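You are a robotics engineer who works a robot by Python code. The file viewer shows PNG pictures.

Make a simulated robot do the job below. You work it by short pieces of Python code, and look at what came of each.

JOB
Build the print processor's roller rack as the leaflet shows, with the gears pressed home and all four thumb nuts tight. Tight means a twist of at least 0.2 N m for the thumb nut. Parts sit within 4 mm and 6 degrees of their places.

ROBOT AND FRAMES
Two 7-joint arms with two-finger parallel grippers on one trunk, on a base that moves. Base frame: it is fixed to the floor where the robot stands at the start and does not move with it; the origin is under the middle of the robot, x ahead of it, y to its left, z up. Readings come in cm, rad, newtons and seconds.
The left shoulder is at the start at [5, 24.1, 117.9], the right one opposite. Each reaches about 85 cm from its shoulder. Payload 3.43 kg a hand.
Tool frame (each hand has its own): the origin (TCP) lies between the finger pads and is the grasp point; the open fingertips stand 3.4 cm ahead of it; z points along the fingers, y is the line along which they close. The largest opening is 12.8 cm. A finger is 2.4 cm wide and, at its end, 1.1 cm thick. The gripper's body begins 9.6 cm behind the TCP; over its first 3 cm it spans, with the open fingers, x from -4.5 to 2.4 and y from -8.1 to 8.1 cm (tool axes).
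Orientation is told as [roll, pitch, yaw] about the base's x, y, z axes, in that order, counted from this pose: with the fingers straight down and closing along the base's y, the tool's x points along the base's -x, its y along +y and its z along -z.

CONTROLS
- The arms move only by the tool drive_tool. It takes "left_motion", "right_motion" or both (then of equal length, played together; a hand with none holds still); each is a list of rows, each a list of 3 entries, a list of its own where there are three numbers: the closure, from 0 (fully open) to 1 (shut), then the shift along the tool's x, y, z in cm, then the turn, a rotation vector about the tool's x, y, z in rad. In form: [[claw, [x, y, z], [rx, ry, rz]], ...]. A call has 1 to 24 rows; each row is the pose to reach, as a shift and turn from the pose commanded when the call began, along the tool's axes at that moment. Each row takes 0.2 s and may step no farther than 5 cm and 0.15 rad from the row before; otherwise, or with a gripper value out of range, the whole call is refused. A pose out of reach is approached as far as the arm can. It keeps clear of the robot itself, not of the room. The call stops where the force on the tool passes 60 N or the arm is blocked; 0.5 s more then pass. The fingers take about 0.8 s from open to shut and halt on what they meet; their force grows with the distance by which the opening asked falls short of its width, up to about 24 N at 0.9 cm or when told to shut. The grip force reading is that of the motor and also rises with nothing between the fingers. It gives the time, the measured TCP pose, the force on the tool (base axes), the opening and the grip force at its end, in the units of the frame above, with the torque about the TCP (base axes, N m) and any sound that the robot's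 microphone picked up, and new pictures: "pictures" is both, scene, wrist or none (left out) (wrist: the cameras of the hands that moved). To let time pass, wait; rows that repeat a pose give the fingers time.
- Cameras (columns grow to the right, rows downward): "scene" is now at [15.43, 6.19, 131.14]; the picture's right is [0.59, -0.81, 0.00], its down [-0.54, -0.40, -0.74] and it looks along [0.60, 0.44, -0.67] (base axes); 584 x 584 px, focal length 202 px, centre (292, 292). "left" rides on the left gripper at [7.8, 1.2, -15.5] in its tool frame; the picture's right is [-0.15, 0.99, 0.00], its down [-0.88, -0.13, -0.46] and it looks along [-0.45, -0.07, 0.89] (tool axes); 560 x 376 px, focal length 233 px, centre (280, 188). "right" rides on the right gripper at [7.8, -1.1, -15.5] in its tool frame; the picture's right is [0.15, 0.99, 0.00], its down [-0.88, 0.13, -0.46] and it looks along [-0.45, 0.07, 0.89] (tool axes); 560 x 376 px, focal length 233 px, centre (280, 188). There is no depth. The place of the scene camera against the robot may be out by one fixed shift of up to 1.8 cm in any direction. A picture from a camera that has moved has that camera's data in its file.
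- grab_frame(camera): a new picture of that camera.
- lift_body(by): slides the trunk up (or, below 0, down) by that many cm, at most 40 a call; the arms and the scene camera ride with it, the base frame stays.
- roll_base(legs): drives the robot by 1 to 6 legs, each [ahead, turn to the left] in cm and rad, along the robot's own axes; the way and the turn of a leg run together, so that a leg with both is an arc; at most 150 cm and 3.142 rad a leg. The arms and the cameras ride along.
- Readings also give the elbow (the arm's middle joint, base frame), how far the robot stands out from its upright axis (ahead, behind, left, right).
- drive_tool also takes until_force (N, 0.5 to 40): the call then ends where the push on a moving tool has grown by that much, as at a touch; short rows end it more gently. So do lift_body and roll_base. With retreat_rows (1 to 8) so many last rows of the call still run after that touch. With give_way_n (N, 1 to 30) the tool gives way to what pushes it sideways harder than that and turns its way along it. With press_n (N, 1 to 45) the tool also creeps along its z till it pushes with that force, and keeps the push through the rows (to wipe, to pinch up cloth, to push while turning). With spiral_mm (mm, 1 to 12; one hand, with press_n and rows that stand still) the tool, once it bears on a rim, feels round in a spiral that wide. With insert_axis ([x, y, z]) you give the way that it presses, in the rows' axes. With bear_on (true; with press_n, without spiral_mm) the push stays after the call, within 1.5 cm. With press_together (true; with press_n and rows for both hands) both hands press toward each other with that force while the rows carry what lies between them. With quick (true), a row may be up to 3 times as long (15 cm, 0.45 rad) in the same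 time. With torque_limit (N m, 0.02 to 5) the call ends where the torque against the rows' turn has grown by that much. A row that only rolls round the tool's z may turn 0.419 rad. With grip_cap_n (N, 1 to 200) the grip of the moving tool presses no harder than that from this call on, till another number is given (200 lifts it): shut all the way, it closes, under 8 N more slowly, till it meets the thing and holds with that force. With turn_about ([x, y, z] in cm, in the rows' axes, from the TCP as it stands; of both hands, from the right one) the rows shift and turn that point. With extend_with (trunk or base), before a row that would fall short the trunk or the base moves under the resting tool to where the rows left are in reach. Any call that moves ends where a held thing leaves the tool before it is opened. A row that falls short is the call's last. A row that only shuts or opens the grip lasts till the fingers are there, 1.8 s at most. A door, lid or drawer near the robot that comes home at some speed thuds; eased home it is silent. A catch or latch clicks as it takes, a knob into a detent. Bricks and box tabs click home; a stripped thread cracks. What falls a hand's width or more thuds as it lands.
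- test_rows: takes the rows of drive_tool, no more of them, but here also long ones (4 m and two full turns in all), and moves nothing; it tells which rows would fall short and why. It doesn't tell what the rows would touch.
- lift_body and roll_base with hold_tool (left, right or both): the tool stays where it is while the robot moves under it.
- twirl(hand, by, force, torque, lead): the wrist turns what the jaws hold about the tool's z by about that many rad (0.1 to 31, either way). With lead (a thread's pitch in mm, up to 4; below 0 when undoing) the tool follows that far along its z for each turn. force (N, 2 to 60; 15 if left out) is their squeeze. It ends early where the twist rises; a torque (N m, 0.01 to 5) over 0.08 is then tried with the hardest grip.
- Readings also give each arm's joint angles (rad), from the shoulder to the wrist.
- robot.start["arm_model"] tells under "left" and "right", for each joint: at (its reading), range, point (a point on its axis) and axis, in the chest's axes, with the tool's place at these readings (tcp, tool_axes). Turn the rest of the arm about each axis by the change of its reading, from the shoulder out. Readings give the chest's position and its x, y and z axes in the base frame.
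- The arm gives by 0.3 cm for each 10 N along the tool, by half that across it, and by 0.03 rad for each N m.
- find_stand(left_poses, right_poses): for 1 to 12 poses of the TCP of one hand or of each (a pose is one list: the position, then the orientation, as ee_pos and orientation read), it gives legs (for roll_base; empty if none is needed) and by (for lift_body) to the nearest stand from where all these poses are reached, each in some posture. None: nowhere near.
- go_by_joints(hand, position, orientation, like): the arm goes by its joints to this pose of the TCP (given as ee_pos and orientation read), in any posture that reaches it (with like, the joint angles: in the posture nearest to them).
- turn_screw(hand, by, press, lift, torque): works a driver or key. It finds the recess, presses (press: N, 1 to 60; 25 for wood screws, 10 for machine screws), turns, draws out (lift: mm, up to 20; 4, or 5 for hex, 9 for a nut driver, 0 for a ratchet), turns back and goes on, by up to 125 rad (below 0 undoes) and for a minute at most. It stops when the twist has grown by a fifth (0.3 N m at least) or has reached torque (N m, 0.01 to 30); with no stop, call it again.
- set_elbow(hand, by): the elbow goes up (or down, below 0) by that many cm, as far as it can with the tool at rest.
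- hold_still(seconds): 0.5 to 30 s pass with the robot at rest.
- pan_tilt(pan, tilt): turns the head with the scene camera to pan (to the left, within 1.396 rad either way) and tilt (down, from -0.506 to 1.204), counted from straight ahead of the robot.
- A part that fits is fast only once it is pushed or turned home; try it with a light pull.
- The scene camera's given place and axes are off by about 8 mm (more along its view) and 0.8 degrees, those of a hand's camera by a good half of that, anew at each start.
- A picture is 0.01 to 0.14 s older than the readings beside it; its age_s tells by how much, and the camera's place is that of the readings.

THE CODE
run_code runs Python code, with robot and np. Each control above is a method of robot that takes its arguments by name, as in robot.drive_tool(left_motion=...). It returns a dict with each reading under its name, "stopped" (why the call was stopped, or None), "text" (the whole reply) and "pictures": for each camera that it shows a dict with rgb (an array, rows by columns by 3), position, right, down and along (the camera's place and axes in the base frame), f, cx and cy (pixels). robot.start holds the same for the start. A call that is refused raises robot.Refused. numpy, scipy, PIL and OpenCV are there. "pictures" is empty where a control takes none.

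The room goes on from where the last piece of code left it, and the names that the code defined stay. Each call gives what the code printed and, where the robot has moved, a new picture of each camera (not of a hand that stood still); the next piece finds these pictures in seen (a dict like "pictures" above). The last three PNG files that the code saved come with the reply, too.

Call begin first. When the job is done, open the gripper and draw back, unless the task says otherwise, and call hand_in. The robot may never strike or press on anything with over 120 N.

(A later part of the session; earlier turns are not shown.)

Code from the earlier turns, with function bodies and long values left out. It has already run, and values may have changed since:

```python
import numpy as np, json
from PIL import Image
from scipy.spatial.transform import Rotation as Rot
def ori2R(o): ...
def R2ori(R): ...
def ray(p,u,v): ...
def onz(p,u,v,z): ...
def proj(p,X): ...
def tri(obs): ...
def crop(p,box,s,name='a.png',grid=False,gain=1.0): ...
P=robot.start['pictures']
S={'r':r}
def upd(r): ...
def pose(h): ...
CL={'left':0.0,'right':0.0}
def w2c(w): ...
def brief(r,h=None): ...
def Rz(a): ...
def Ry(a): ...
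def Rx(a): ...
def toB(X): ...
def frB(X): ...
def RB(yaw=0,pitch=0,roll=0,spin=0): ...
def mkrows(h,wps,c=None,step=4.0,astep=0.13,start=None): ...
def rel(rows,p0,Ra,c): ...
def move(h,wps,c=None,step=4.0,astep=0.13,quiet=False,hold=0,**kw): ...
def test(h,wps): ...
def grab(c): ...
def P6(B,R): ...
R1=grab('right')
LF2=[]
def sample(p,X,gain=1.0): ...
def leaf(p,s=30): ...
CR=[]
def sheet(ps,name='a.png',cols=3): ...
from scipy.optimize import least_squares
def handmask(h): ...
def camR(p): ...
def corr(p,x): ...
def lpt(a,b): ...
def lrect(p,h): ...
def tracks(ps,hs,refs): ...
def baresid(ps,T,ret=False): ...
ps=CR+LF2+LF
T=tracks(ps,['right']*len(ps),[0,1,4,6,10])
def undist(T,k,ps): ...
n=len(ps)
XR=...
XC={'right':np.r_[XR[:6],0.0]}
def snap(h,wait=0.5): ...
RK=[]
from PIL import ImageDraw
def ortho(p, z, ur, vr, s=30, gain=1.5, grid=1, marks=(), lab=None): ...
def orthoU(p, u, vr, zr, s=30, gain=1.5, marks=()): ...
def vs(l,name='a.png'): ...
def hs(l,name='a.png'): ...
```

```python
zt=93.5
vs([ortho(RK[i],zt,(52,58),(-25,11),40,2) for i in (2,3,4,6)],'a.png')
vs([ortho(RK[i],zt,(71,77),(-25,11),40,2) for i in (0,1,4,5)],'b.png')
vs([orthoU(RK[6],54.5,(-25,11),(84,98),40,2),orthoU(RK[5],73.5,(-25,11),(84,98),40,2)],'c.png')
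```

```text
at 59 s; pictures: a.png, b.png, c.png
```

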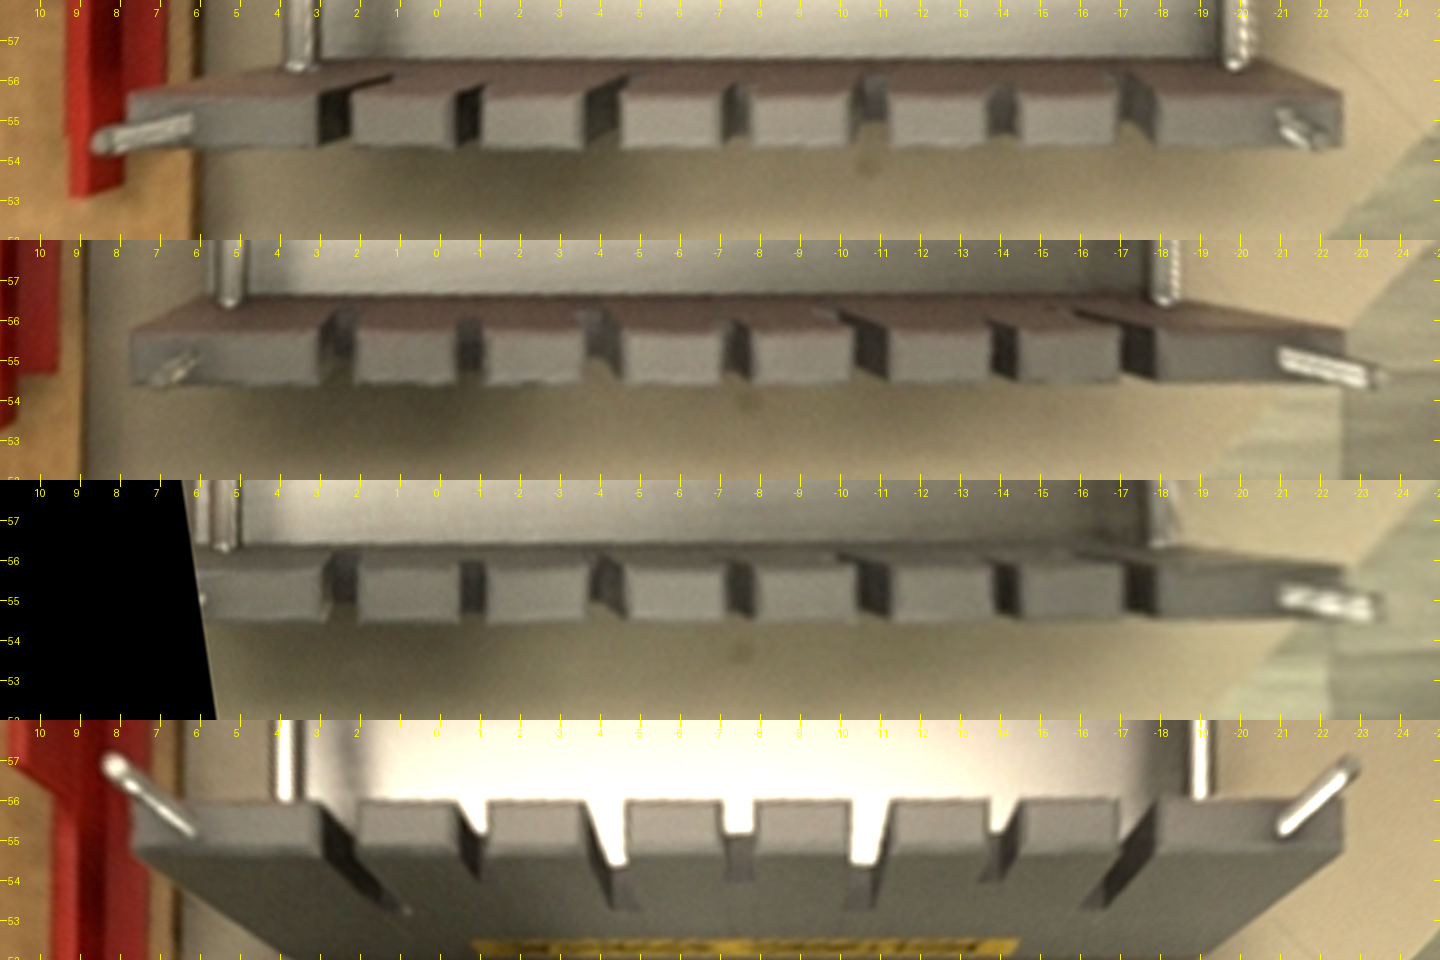

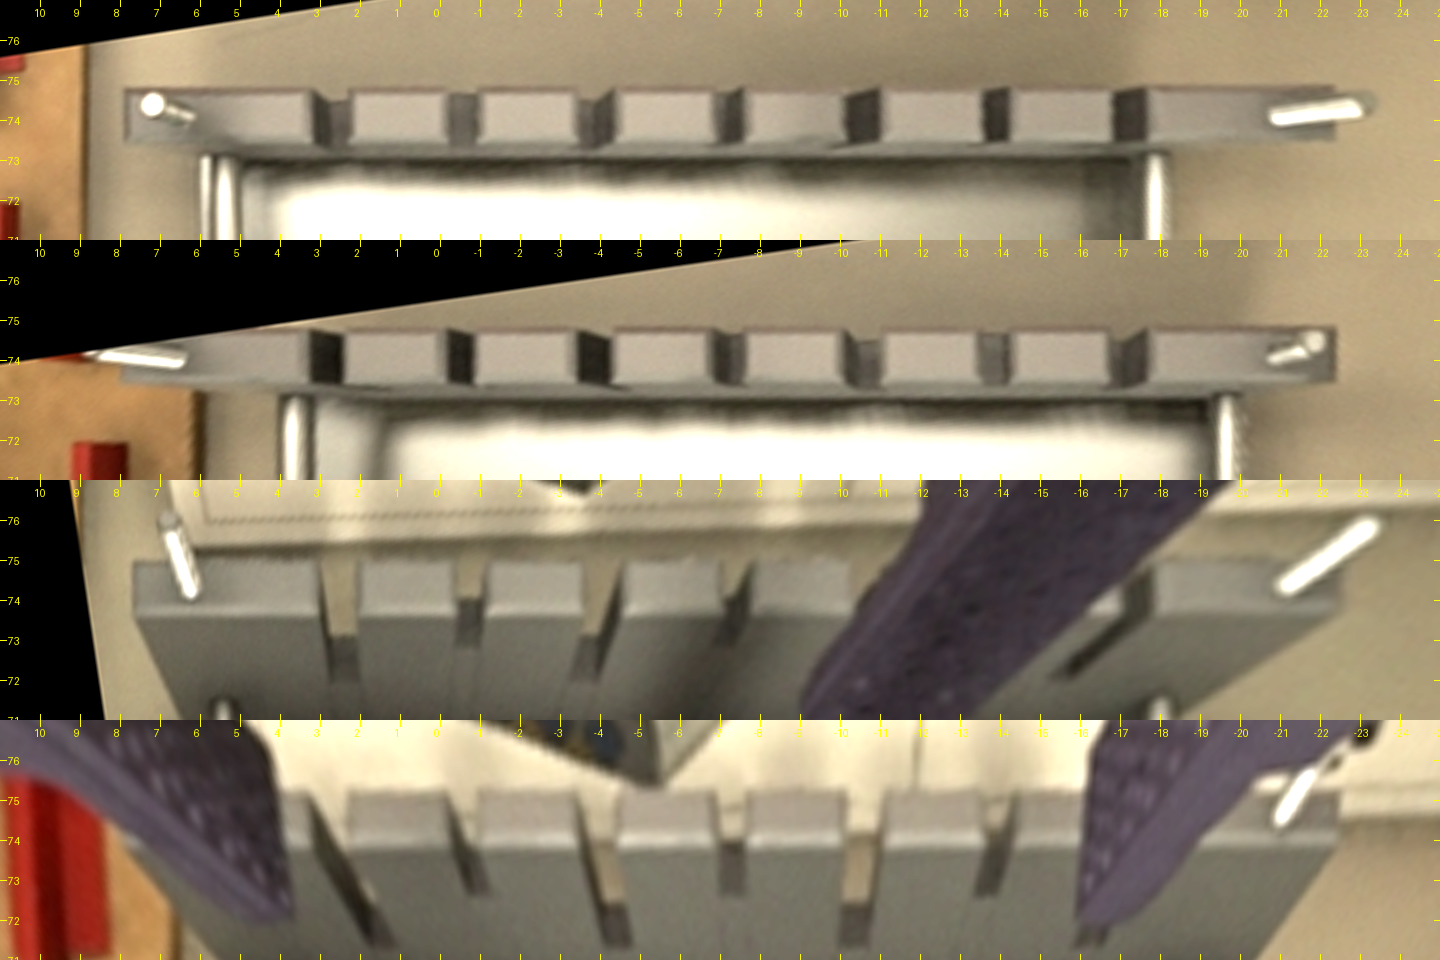

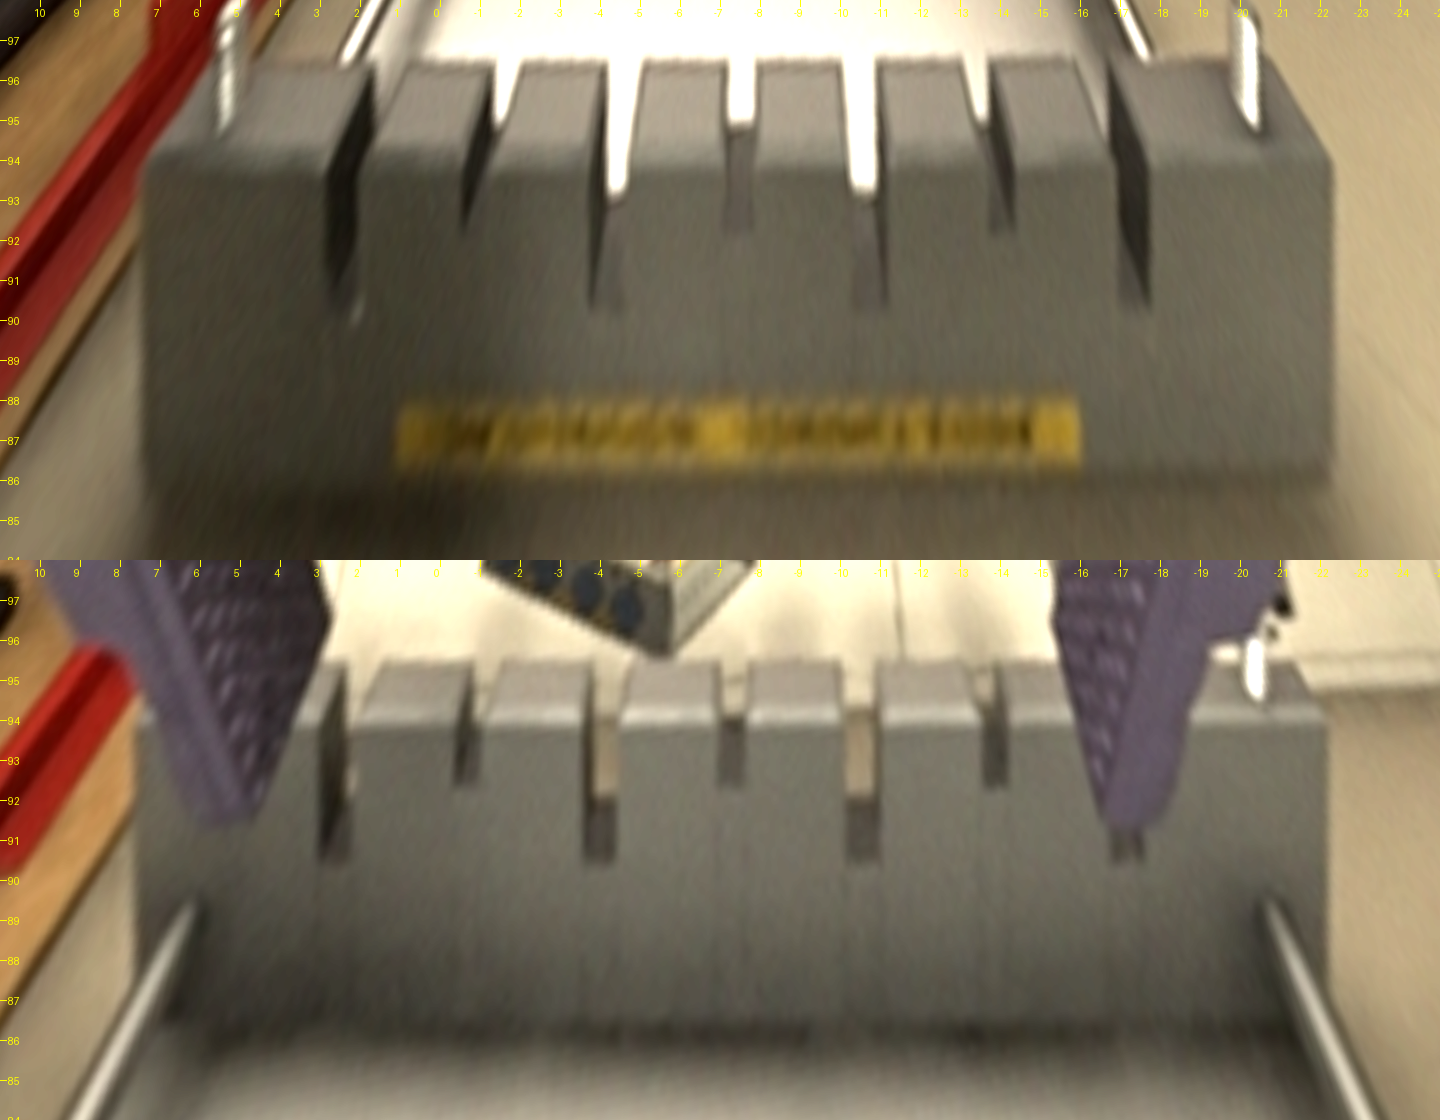

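```python
r=move('right',[(frB([52,-15,110]),RB()),(frB([50,-30,110]),RB())])
test('left',[(frB([62,25,112]),RB(pitch=-0.4,yaw=-0.1)),(frB([80,-2,108]),RB(pitch=-0.8,yaw=-0.2))])
r=move('left',[(frB([62,25,112]),RB(pitch=-0.4,yaw=-0.1)),(frB([79,-2,108]),RB(pitch=-0.8,yaw=-0.2))])
CLv=[snap('left')]
```

```text
t=61.4 stop=None
 right: p=[57.39, -10.47, 110.02] B=[ 50.023 -30.016 110.02 ] o=[0.0, -0.004, 0.36] F=[-0.4, 0.8, 0.7] T=[0.01, 0.01, 0.01] w=12.81 gf=0.0 q=[1.703, 1.553, -1.206, 1.995, -1.351, 2.016, -2.651]
 right joints allow a turn about the tool's z of: [5.585, -0.349]
left hand would fall short: row 2 (row 2: joint 2 at its end (1 is at the shoulder); short by 30.2 cm and 0.384 rad; another posture of the arm reaches the last pose; with extend_with the robot looks for a place from which the rows are in reach)
t=63.8 stop=None
 left: p=[51.25, 43.84, 111.77] B=[ 63.408  22.976 111.77 ] o=[-0.004, -0.433, 0.252] F=[0.5, -0.1, 0.2] T=[-0.03, -0.02, -0.02] w=12.8 gf=0.1 q=[-1.154, 2.56, 1.593, 1.997, -1.566, 1.539, -1.824]
 left hand out of reach, approached as far as the arm can: row 9 (row 9: joint 1, 2 at its end (1 is at the shoulder); short by 1.0 cm and 0.017 rad)
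 left joints allow a turn about the tool's z of: [1.047, -4.712]
at 64 s; pictures: scene, right, left
```

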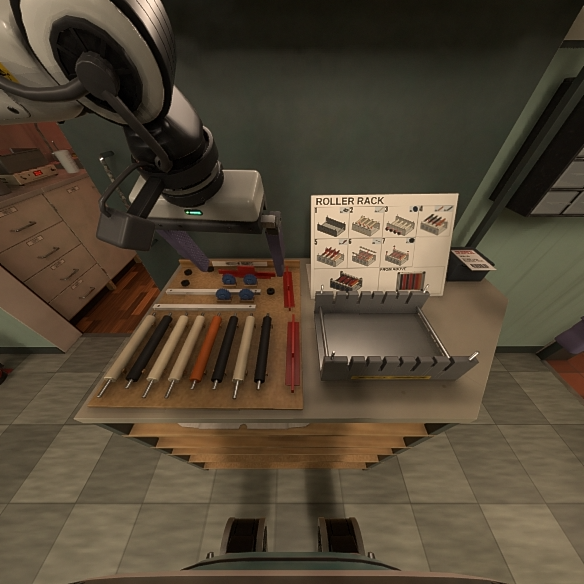

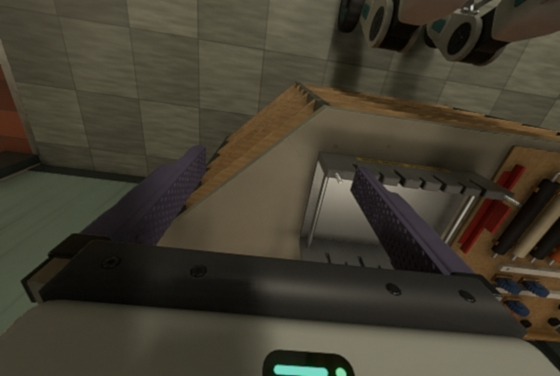

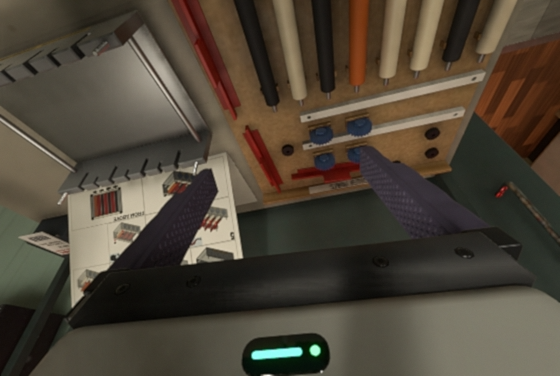

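```python
AM=robot.start['arm_model']
def fk(h,q,chest=None,full=False):
    m=AM[h];Rr=np.eye(3);t=np.zeros(3);pts=[]
    for i in range(7):
        pt=np.array(m['point'][i]);ax=np.array(m['axis'][i]);ax=ax/np.linalg.norm(ax)
        pts.append(Rr@pt+t)
        Ri=Rot.from_rotvec(ax*(q[i]-m['at'][i])).as_matrix()
        t=t+Rr@(pt-Ri@pt);Rr=Rr@Ri
    p=Rr@np.array(m['tcp'])+t;R=Rr@np.array(m['tool_axes']).T
    c,A=chest if chest is not None else (np.array(S['r']['chest position']),np.array(S['r']['chest axes']).T)
    if full: return c+A@p,A@R,[c+A@x for x in pts]
    return c+A@p,A@R
def ik(h,p,R,q0,chest=None,w=0.02):
    lo,hi=np.array(AM[h]['range']).T
    def f(q):
        a,b=fk(h,q,chest);return np.r_[a-p,20*Rot.from_matrix(b.T@R).as_rotvec(),w*(q-q0)]
    s=least_squares(f,np.clip(q0,lo+.02,hi-.02),bounds=(lo+.01,hi-.01))
    return s.x,np.linalg.norm(s.fun[:6])
for h in ('left','right'): print(fk(h,S['r'][h+'_joint angles'])[0],pose(h)[0])
tp=frB([62,28,110]);tR=RB(pitch=-0.3)
for q0 in ([1.7,0.9,1.4,1.9,1.4,1.8,2.0],[1.7,0.9,1.4,1.9,-1.4,1.8,-2.0],[1.7,0.9,-1.4,1.9,-1.4,1.8,-2.0],[1.7,0.9,-1.4,1.9,-1.4,1.8,2.0]):
    q,e=ik('left',tp,tR,np.array(q0));print(q,e,toB(fk('left',q,full=True)[2][3]))
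print(toB(S['r']['left_elbow']),toB(S['r']['right_elbow']))
```

```text
[ 51.277  43.83  111.837] [ 51.25  43.85 111.72]
[ 57.442 -10.451 109.955] [ 57.37 -10.44 110.02]
[ 2.622 -0.391  2.556  1.813  1.058  1.317  2.24 ] 11.488829956749074 [ 39.045  27.336 143.427]
[-0.693  2.556  1.014  2.011 -1.206  1.2   -1.921] 5.9119930201202206e-05 [ 41.093  53.862 138.923]
[ 1.798  0.683 -1.368  2.011 -1.556  1.736 -1.819] 9.172782043799869e-06 [ 47.713  56.186 125.083]
[ 2.52   0.534 -2.556  1.655 -0.401  1.025  2.992] 14.521016777197572 [ 40.394  52.965 140.189]
[ 47.739  53.449 129.7  ] [ 25.41  -40.818 119.88 ]
at 64 s; pictures: none, as the robot has not moved
```

```python
def move(h,wps,c=None,step=4.0,astep=0.13,quiet=False,hold=0,**kw):
    if c is not None: CL[h]=c
    rows=mkrows(h,wps,None,step,astep)
    rows+= [rows[-1]]*hold
    p0,Ra=pose(h)
    for i in range(0,len(rows),24):
        ch=rows[i:i+24]
        r=upd(robot.drive_tool(**{h+'_motion':rel(ch,p0,Ra,CL[h])},**kw))
        if any('out of reach' in k for k in r):
            brief(r,h); raise RuntimeError('out of reach')
        if r['stopped']: break
        p0,Ra=ch[-1]
    if not quiet: brief(r,h)
    return r
r=move('left',[(frB([45,52,115]),RB())])
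qa=np.array(r['left_joint angles'])
tp=frB([50,45,115]);tR=RB()
qb,e=ik('left',tp,tR,np.array([1.7,1.0,-1.3,2.1,-1.3,1.9,-1.9]));print(qb,e)
for t in np.linspace(0,1,9):
    a,b,pts=fk('left',qa+(qb-qa)*t,full=True);print(toB(a),toB(pts[3]),toB(pts[5]))
```

```text
t=67.1 stop=None
 left: p=[23.75, 64.48, 114.92] B=[ 44.942  51.98  114.92 ] o=[-0.006, -0.003, 0.362] F=[-0.3, -0.1, -0.3] T=[-0.01, 0.0, -0.01] w=12.8 gf=0.0 q=[0.169, 1.698, 0.497, 2.168, -1.045, 2.018, -2.395]
 left joints allow a turn about the tool's z of: [0.524, -5.934]
[ 2.05   1.226 -1.407  2.106 -1.084  1.997 -2.14 ] 2.9900665395376244e-05
[ 44.879  52.032 114.906] [ 24.106  68.841 124.486] [ 44.828  52.177 138.505]
[ 45.017  51.969 114.094] [ 23.939  69.106 122.554] [ 44.868  53.669 137.632]
[ 45.511  51.314 113.374] [ 24.602  69.211 120.836] [ 45.342  54.392 136.771]
[ 46.27   50.202 112.893] [ 25.959  69.152 119.613] [ 46.192  54.278 136.138]
[ 47.16   48.818 112.731] [ 27.788  68.932 119.101] [ 47.258  53.354 135.89 ]
[ 48.051  47.381 112.896] [ 29.809  68.562 119.434] [ 48.334  51.736 136.089]
[ 48.849  46.123 113.354] [ 31.714  68.055 120.646] [ 49.223  49.624 136.69 ]
[ 49.505  45.267 114.061] [ 33.197  67.434 122.671] [ 49.792  47.279 137.573]
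[ 50.  45. 115.] [ 33.989  66.719 125.348] [ 49.999  44.999 138.6  ]
at 67 s; pictures: scene, left
```

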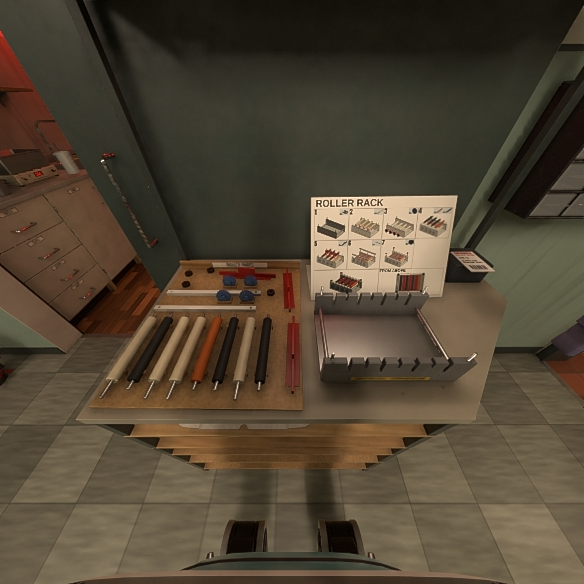

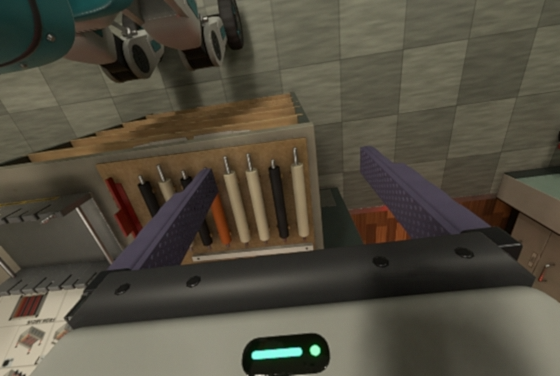

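```python
r=upd(robot.go_by_joints(hand='left',position=tp.tolist(),orientation=R2ori(tR).tolist(),like=qb.tolist()));brief(r,'left')
t=test('left',[(frB([62,25,112]),RB(pitch=-0.4,yaw=-0.1)),(frB([79,-2,108]),RB(pitch=-0.8,yaw=-0.2))])
if 'every row' in t['text']:
    r=move('left',[(frB([62,25,112]),RB(pitch=-0.4,yaw=-0.1)),(frB([79,-2,108]),RB(pitch=-0.8,yaw=-0.2))])
    CLv=[snap('left')]
```

```text
t=71.0 stop=None
 left: p=[30.87, 59.7, 115.07] B=[ 49.922  44.998 115.07 ] o=[-0.003, -0.005, 0.356] F=[0.0, -0.1, 0.4] T=[-0.03, -0.02, -0.06] w=12.8 gf=0.1 q=[2.058, 1.227, -1.407, 2.101, -1.08, 2.0, -2.145]
every row is in reach
t=74.5 stop=None
 left: p=[74.91, 26.09, 107.61] B=[ 79.299  -1.971 107.61 ] o=[0.007, -0.792, 0.157] F=[-0.8, -0.3, -0.1] T=[0.01, 0.03, 0.0] w=12.8 gf=0.1 q=[1.777, -0.22, -1.686, 1.08, -2.059, 1.204, -1.897]
 left joints allow a turn about the tool's z of: [1.047, -4.014]
at 75 s; pictures: scene, left
```

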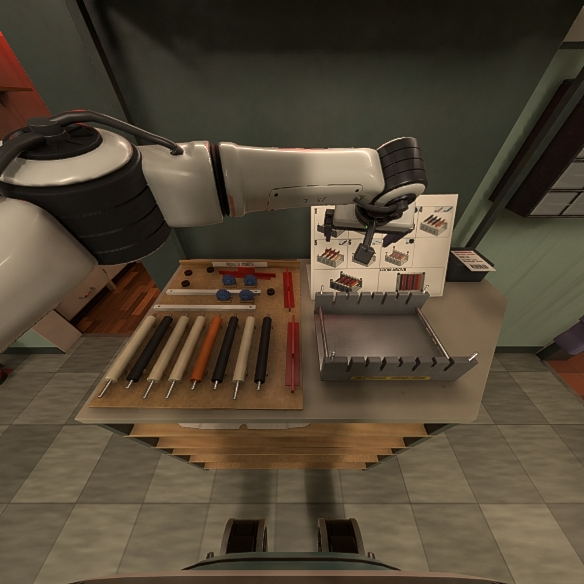

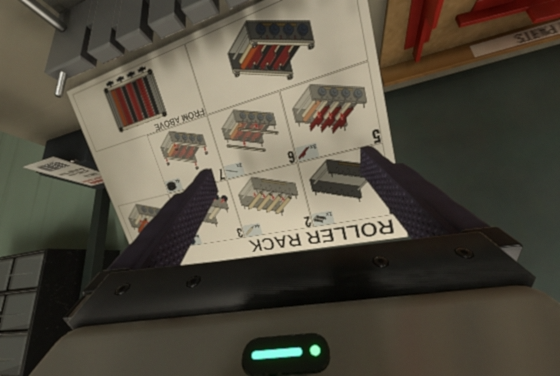

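```python
for B,pt,yw,sp in [([80,-2,108],-0.95,-0.4,0),([79,-2,110],-0.8,-0.3,-0.8),([79,-2,110],-0.8,-0.3,-1.57),([79,-2,110],-0.8,-0.3,-2.4),([79,-2,108],-0.8,-0.3,-3.14),([78,2,109],-0.8,-0.6,-3.14),([76,0,108],-0.7,-0.4,-2.0),([78,2,107],-0.7,-0.4,-0.4)]:
    wp=[(frB(B),RB(yaw=yw,pitch=pt,spin=sp))]
    if 'every row' not in test('left',wp)['text']: continue
    r=move('left',wp,quiet=True,step=3)
    if r['stopped']: print(r['text']);break
    CLv.append(snap('left'))
sheet(CLv)
ps=CR+LF2+CLv; hh=['right']*(len(CR)+len(LF2))+['left']*len(CLv); n=len(ps)
psc=[corr(p,XC['right']) if h=='right' else corr(p,np.zeros(7)) for p,h in zip(ps,hh)]
T=tracks(psc,hh,[0,4,10,13,18]);print(len(T))
f,M=baresid(ps,T)
def g(x):
    d=x[12:].reshape(n,6)
    qs=[corr(p,np.r_[(x[:6] if hh[i]=='right' else x[6:12])+d[i],0]) for i,p in enumerate(ps)]
    return np.r_[f(qs),(d/np.array([.05,.05,.05,.0015,.0015,.0015])).ravel()*0.15]
s=least_squares(g,np.r_[XC['right'][:6],np.zeros(6+6*n)],loss='soft_l1',f_scale=0.2,x_scale=np.array([1,1,1,.03,.03,.03]*(n+2)),max_nfev=25)
k=np.array([1,1,1,1000,1000,1000])
print(s.x[:6]*k,s.x[6:12]*k,np.median(np.abs(s.fun)));print(s.x[12:].reshape(n,6)*k)
```

```text
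every row is in reach
every row is in reach
every row is in reach
every row is in reach
every row is in reach
every row is in reach
every row is in reach
every row is in reach
345
[-0.228 -0.065  0.064 -4.165  6.3    7.367] [-0.505  0.142 -0.246  9.296 -3.138 -2.678] 0.053499603838233156
[[ 0.052 -0.009 -0.015  0.903 -0.256 -0.075]
 [ 0.019 -0.034 -0.066  0.771 -0.065  0.865]
 [ 0.042  0.097  0.009 -0.596 -0.549  0.679]
 [ 0.03  -0.007 -0.07   1.366 -1.218 -0.546]
 [-0.084  0.031  0.056 -2.237  0.387  0.834]
 [ 0.02   0.035  0.075 -1.01  -0.664 -0.045]
 [-0.119 -0.005  0.077  2.161  0.654  0.268]
 [-0.045 -0.024  0.098  2.647  3.444 -0.802]
 [-0.086  0.028 -0.04  -2.045  1.06  -0.937]
 [ 0.058 -0.066 -0.081 -1.257 -1.298 -0.039]
 [-0.034  0.069  0.058 -0.631 -0.183  0.063]
 [-0.001 -0.088 -0.092 -0.73  -0.704 -0.168]
 [ 0.069 -0.014 -0.001  1.175  0.854 -0.089]
 [-0.009 -0.029  0.026 -0.265  0.687 -0.053]
 [ 0.092 -0.002  0.012  0.976  0.056  1.086]
 [-0.056  0.016  0.05  -0.129  0.996 -1.096]
 [-0.105  0.015 -0.064  0.097 -1.078 -0.32 ]
 [-0.034 -0.019  0.029  0.849  0.201 -0.659]
 [ 0.072 -0.04  -0.044 -0.805 -0.182  1.023]
 [ 0.088  0.046 -0.019  0.825  0.071 -0.07 ]
 [-0.014  0.038 -0.037  0.019  0.237 -0.086]
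 [-0.004 -0.021  0.035 -1.958 -1.114  0.249]]
at 93 s; pictures: scene, left, a.png
```

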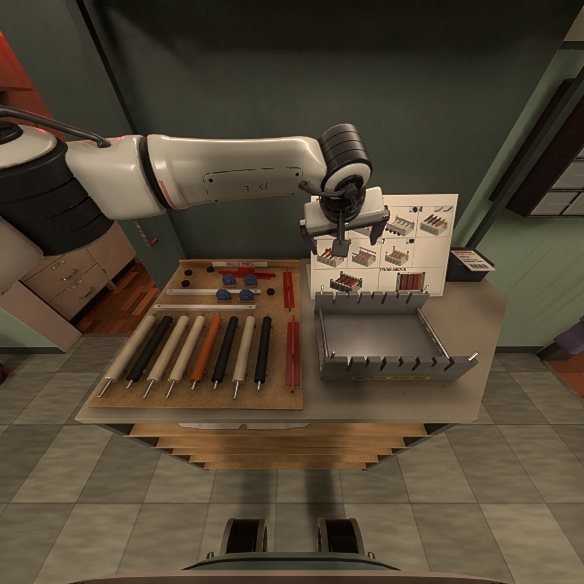

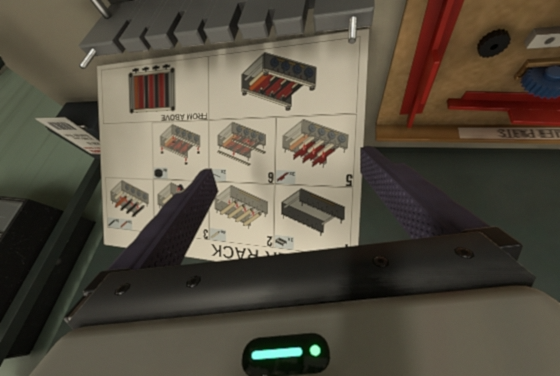

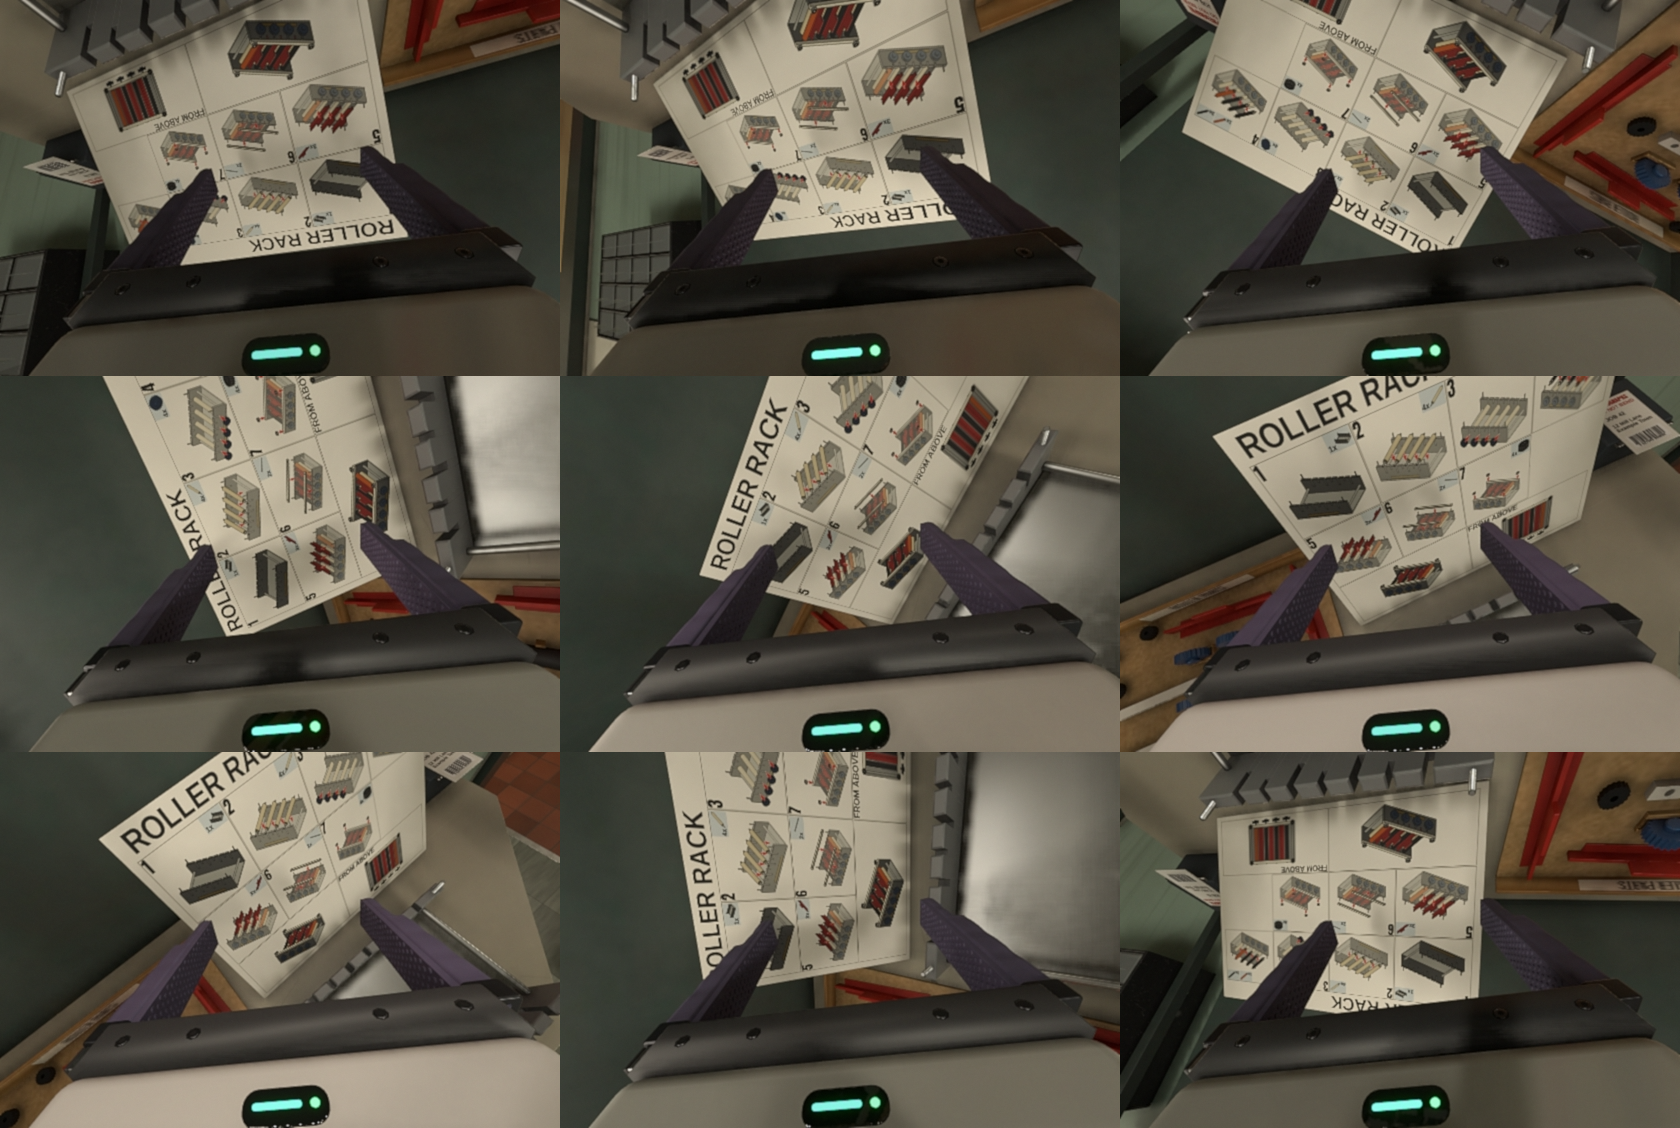

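```python
XOLD=XC['right'].copy()
XC['right']=np.r_[s.x[:6],0];XC['left']=np.r_[s.x[6:12],0]
CAL=dict(ps=ps,T=T,x=s.x.copy())
BD=[]
r=move('left',[(frB([76,20,108]),RB(pitch=-0.5))],quiet=True)
for B,pt,yw,sp in [([92,22,101],-0.5,0,0),([92,34,101],-0.5,0,0),([92,46,101],-0.5,0,0),([82,46,100],-0.3,0,0),([82,26,100],-0.3,0,0),([72,22,100],-0.1,0,0),([72,35,100],-0.1,0,0),([72,48,100],-0.1,0,0),([62,44,100],-0.1,0,0),([62,26,100],-0.1,0,0)]:
    wp=[(frB(B),RB(yaw=yw,pitch=pt,spin=sp))]
    if 'every row' not in test('left',wp)['text']: continue
    r=move('left',wp,quiet=True,step=3.5)
    if r['stopped']: print(r['text']);break
    BD.append(snap('left'))
sheet([p['rgb'][::-1,::-1] for p in BD])
```

```text
every row is in reach
every row is in reach
every row is in reach
every row is in reach
every row is in reach
every row is in reach
every row is in reach
every row is in reach
every row is in reach
every row is in reach
at 112 s; pictures: scene, left, a.png
```

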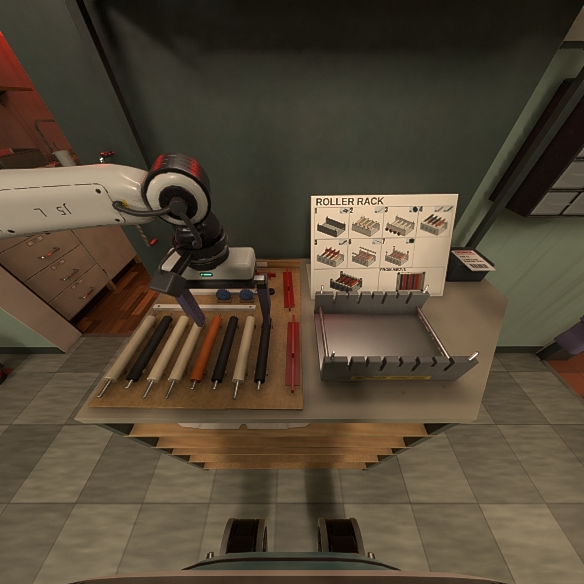

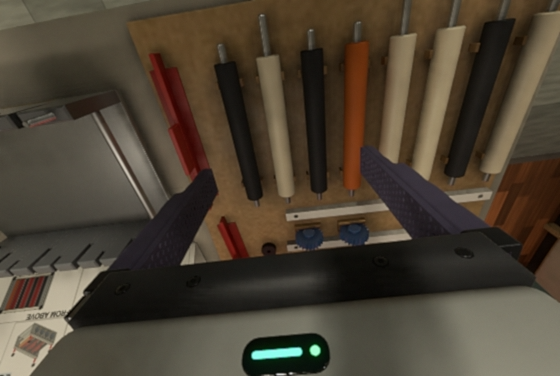

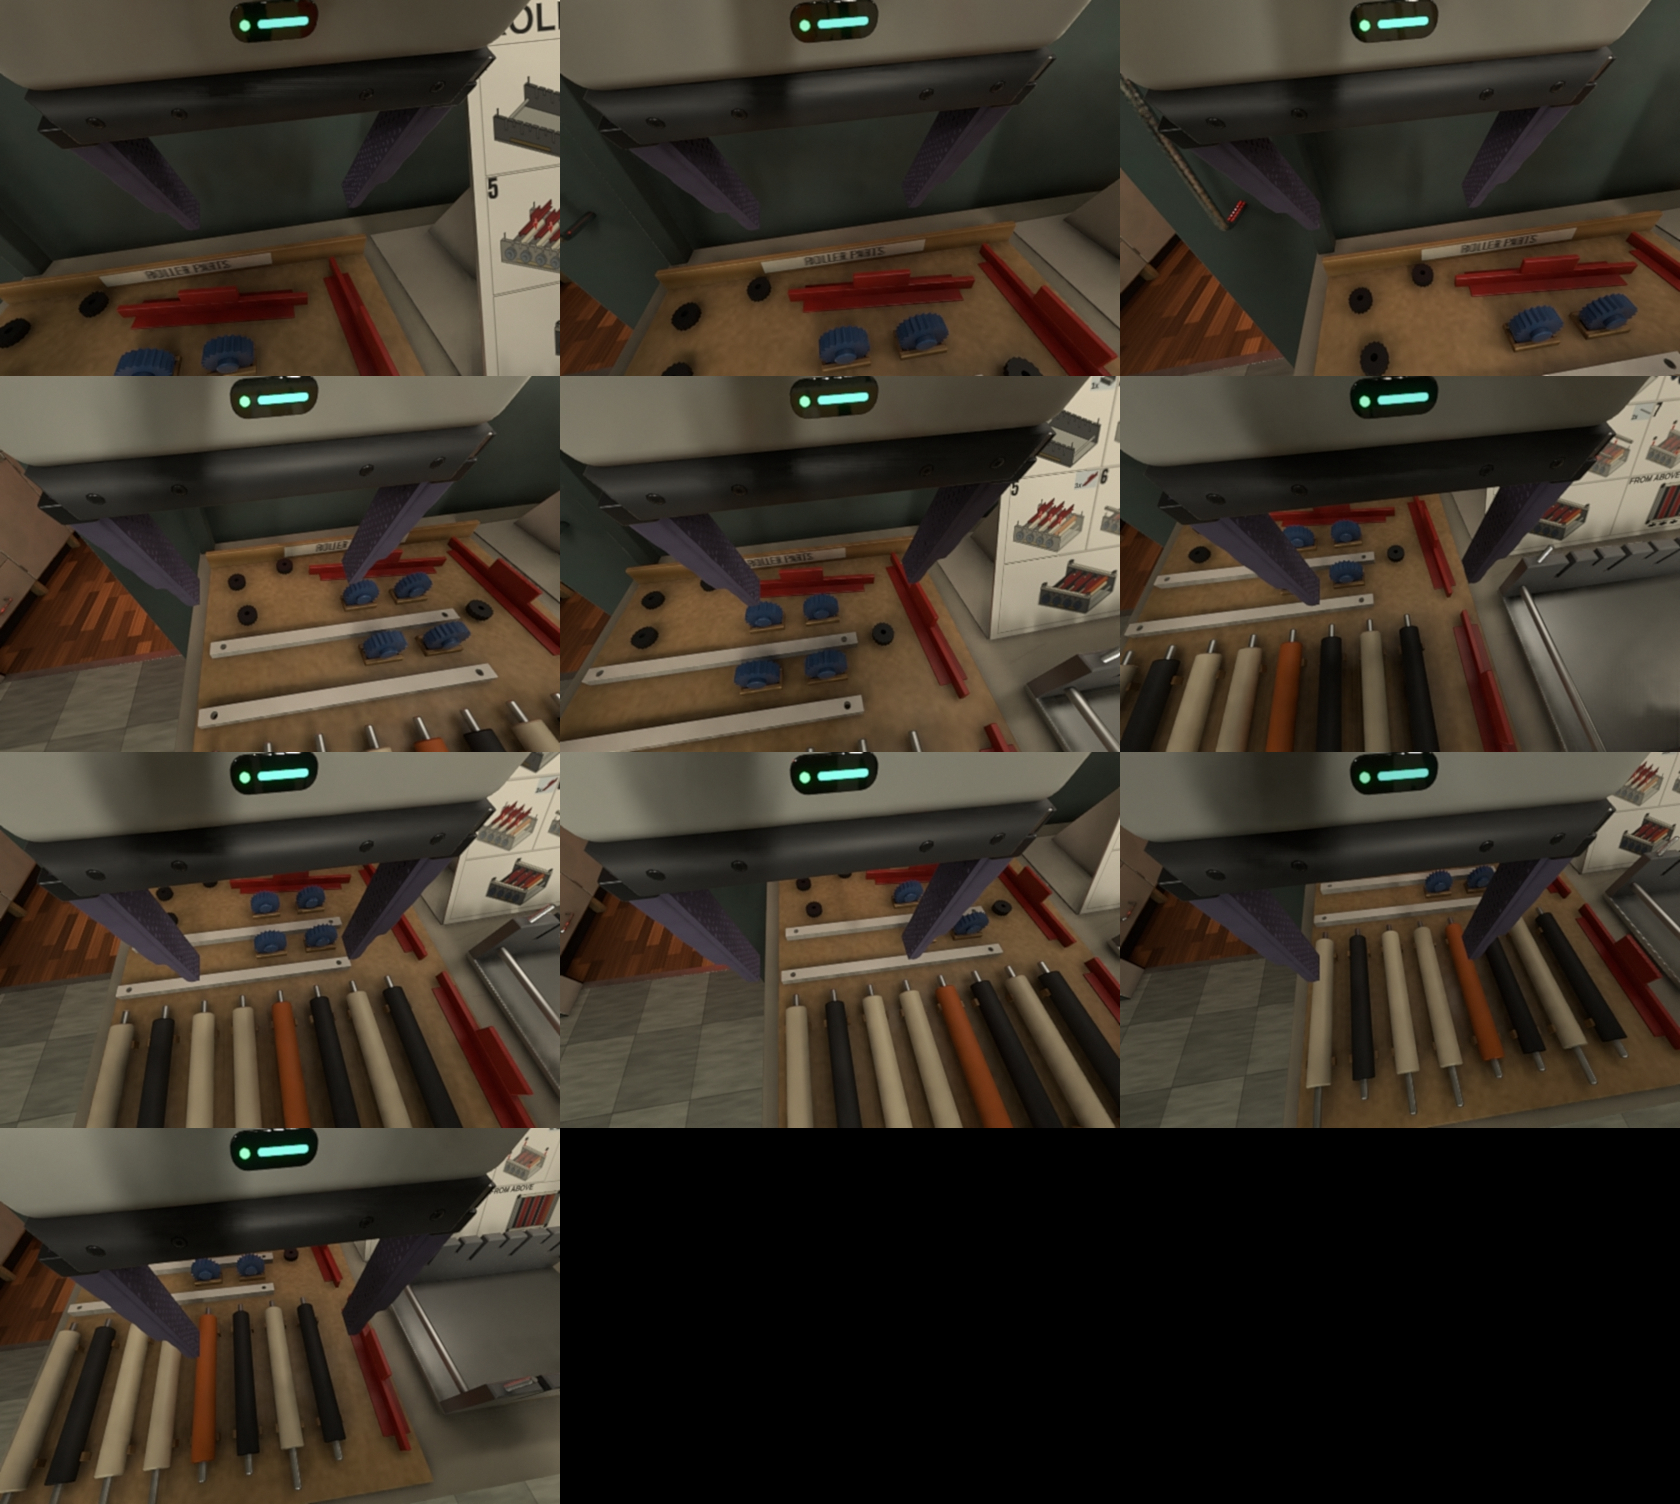

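```python
vs([ortho(BD[i],87.3,(49,77),(10,60),20,1.6) for i in (8,9)],'a.png')
vs([ortho(BD[i],86.8,(74,102),(10,60),20,1.8) for i in (3,4)],'b.png')
crop(BD[1]['rgb'][::-1,::-1],(80,220,560,376),3,'c.png',gain=2)
```

```text
at 112 s; pictures: a.png, b.png, c.png
```

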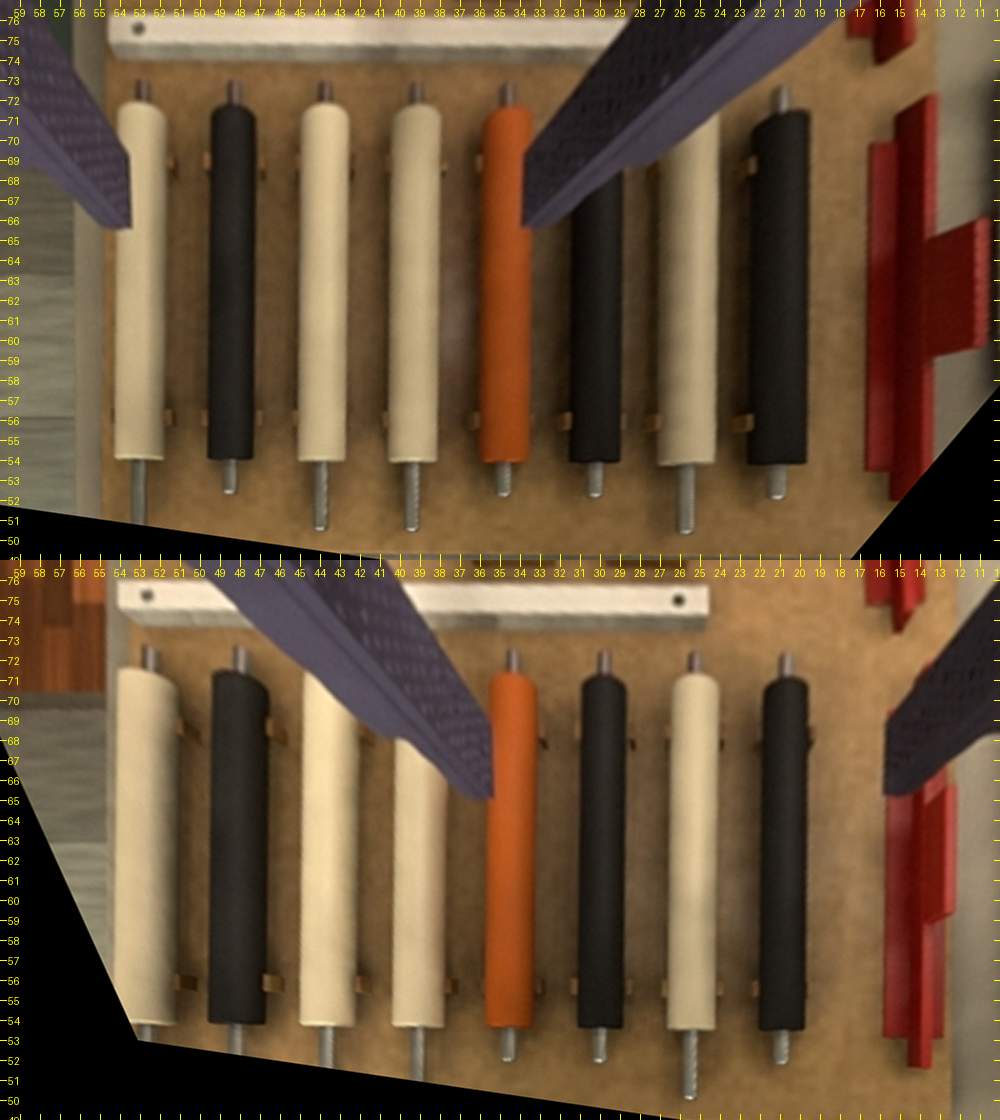

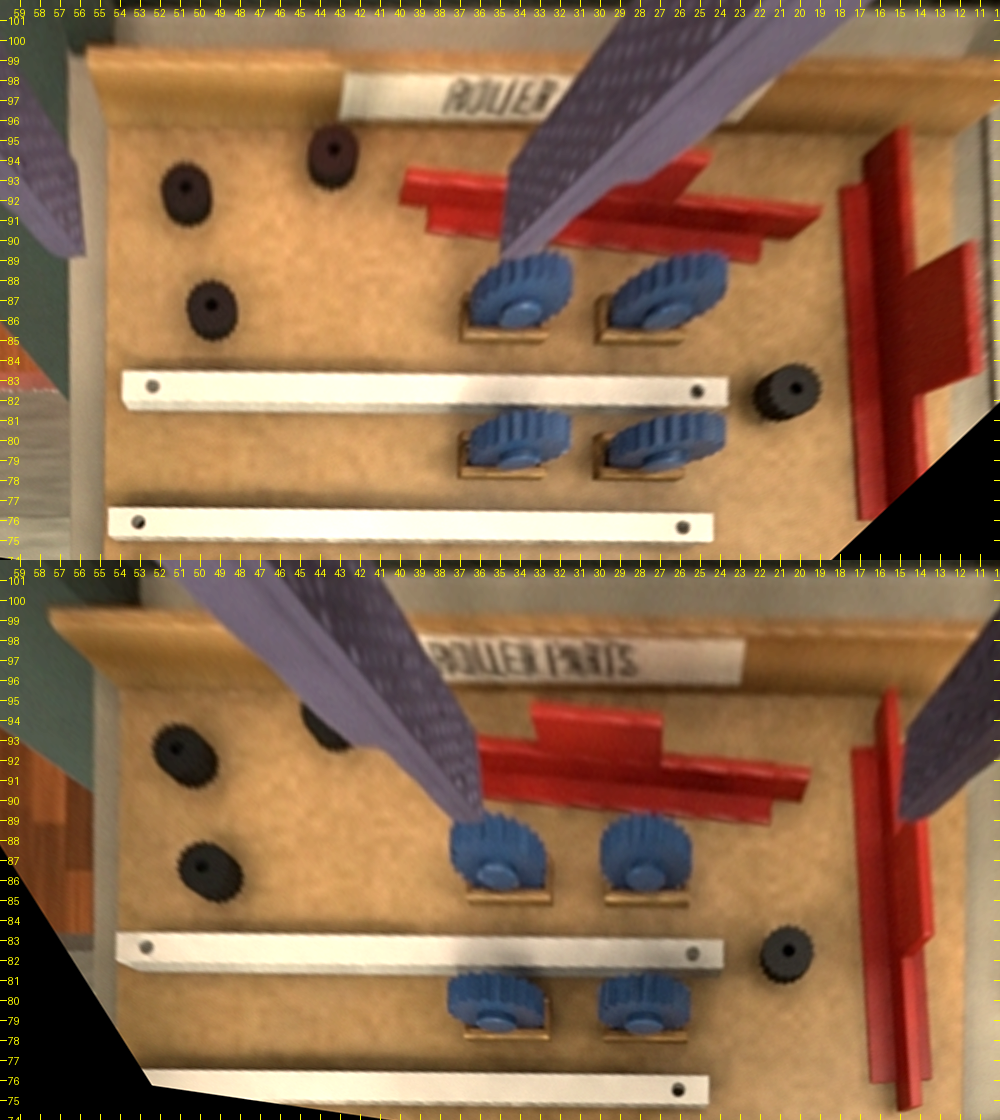

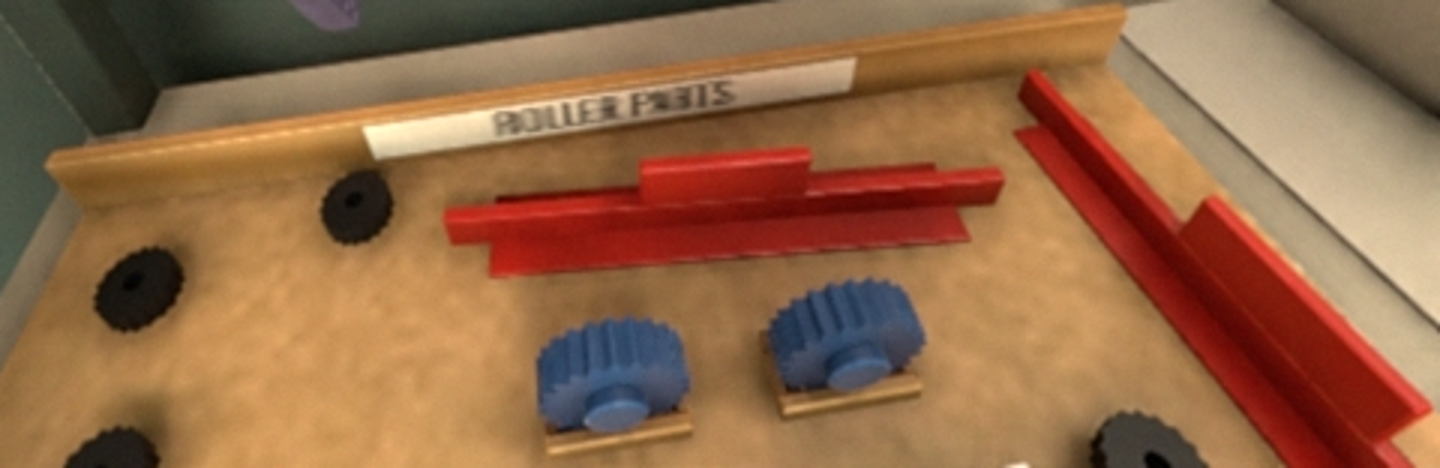

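```python
print('cab floor corner',toB(onz(P['right'],90,80,0)),toB(onz(R1,150,88,0)))
print(tri([(P['right'],76,80),(R1,137,85)]), toB(tri([(P['right'],76,80),(R1,137,85)])[0]))
r=move('left',[(frB([58,30,108]),RB())])
r=upd(robot.pan_tilt(pan=-1.3,tilt=0.5));SR=r['pictures']['scene']
r=upd(robot.pan_tilt(pan=0.0,tilt=0.1));SU=r['pictures']['scene']
hs([SR['rgb'],SU['rgb']])
r=upd(robot.pan_tilt(pan=0.0,tilt=0.75))
```

```text
cab floor corner [   6.299 -100.813    0.   ] [   7.361 -101.743    0.   ]
(array([ 42.278, -98.658,   0.495]), [0.08, 0.08]) [   4.813 -107.227    0.495]
t=112.9 stop=None
 left: p=[43.81, 48.53, 108.33] B=[ 58.098  29.986 108.33 ] o=[-0.005, -0.002, 0.361] F=[-0.1, 0.1, 0.2] T=[0.0, 0.01, 0.01] w=12.8 gf=0.0 q=[1.885, 0.73, -1.524, 1.932, -1.258, 1.719, -1.908]
 left joints allow a turn about the tool's z of: [1.047, -5.236]
at 118 s; pictures: scene, left, a.png
```

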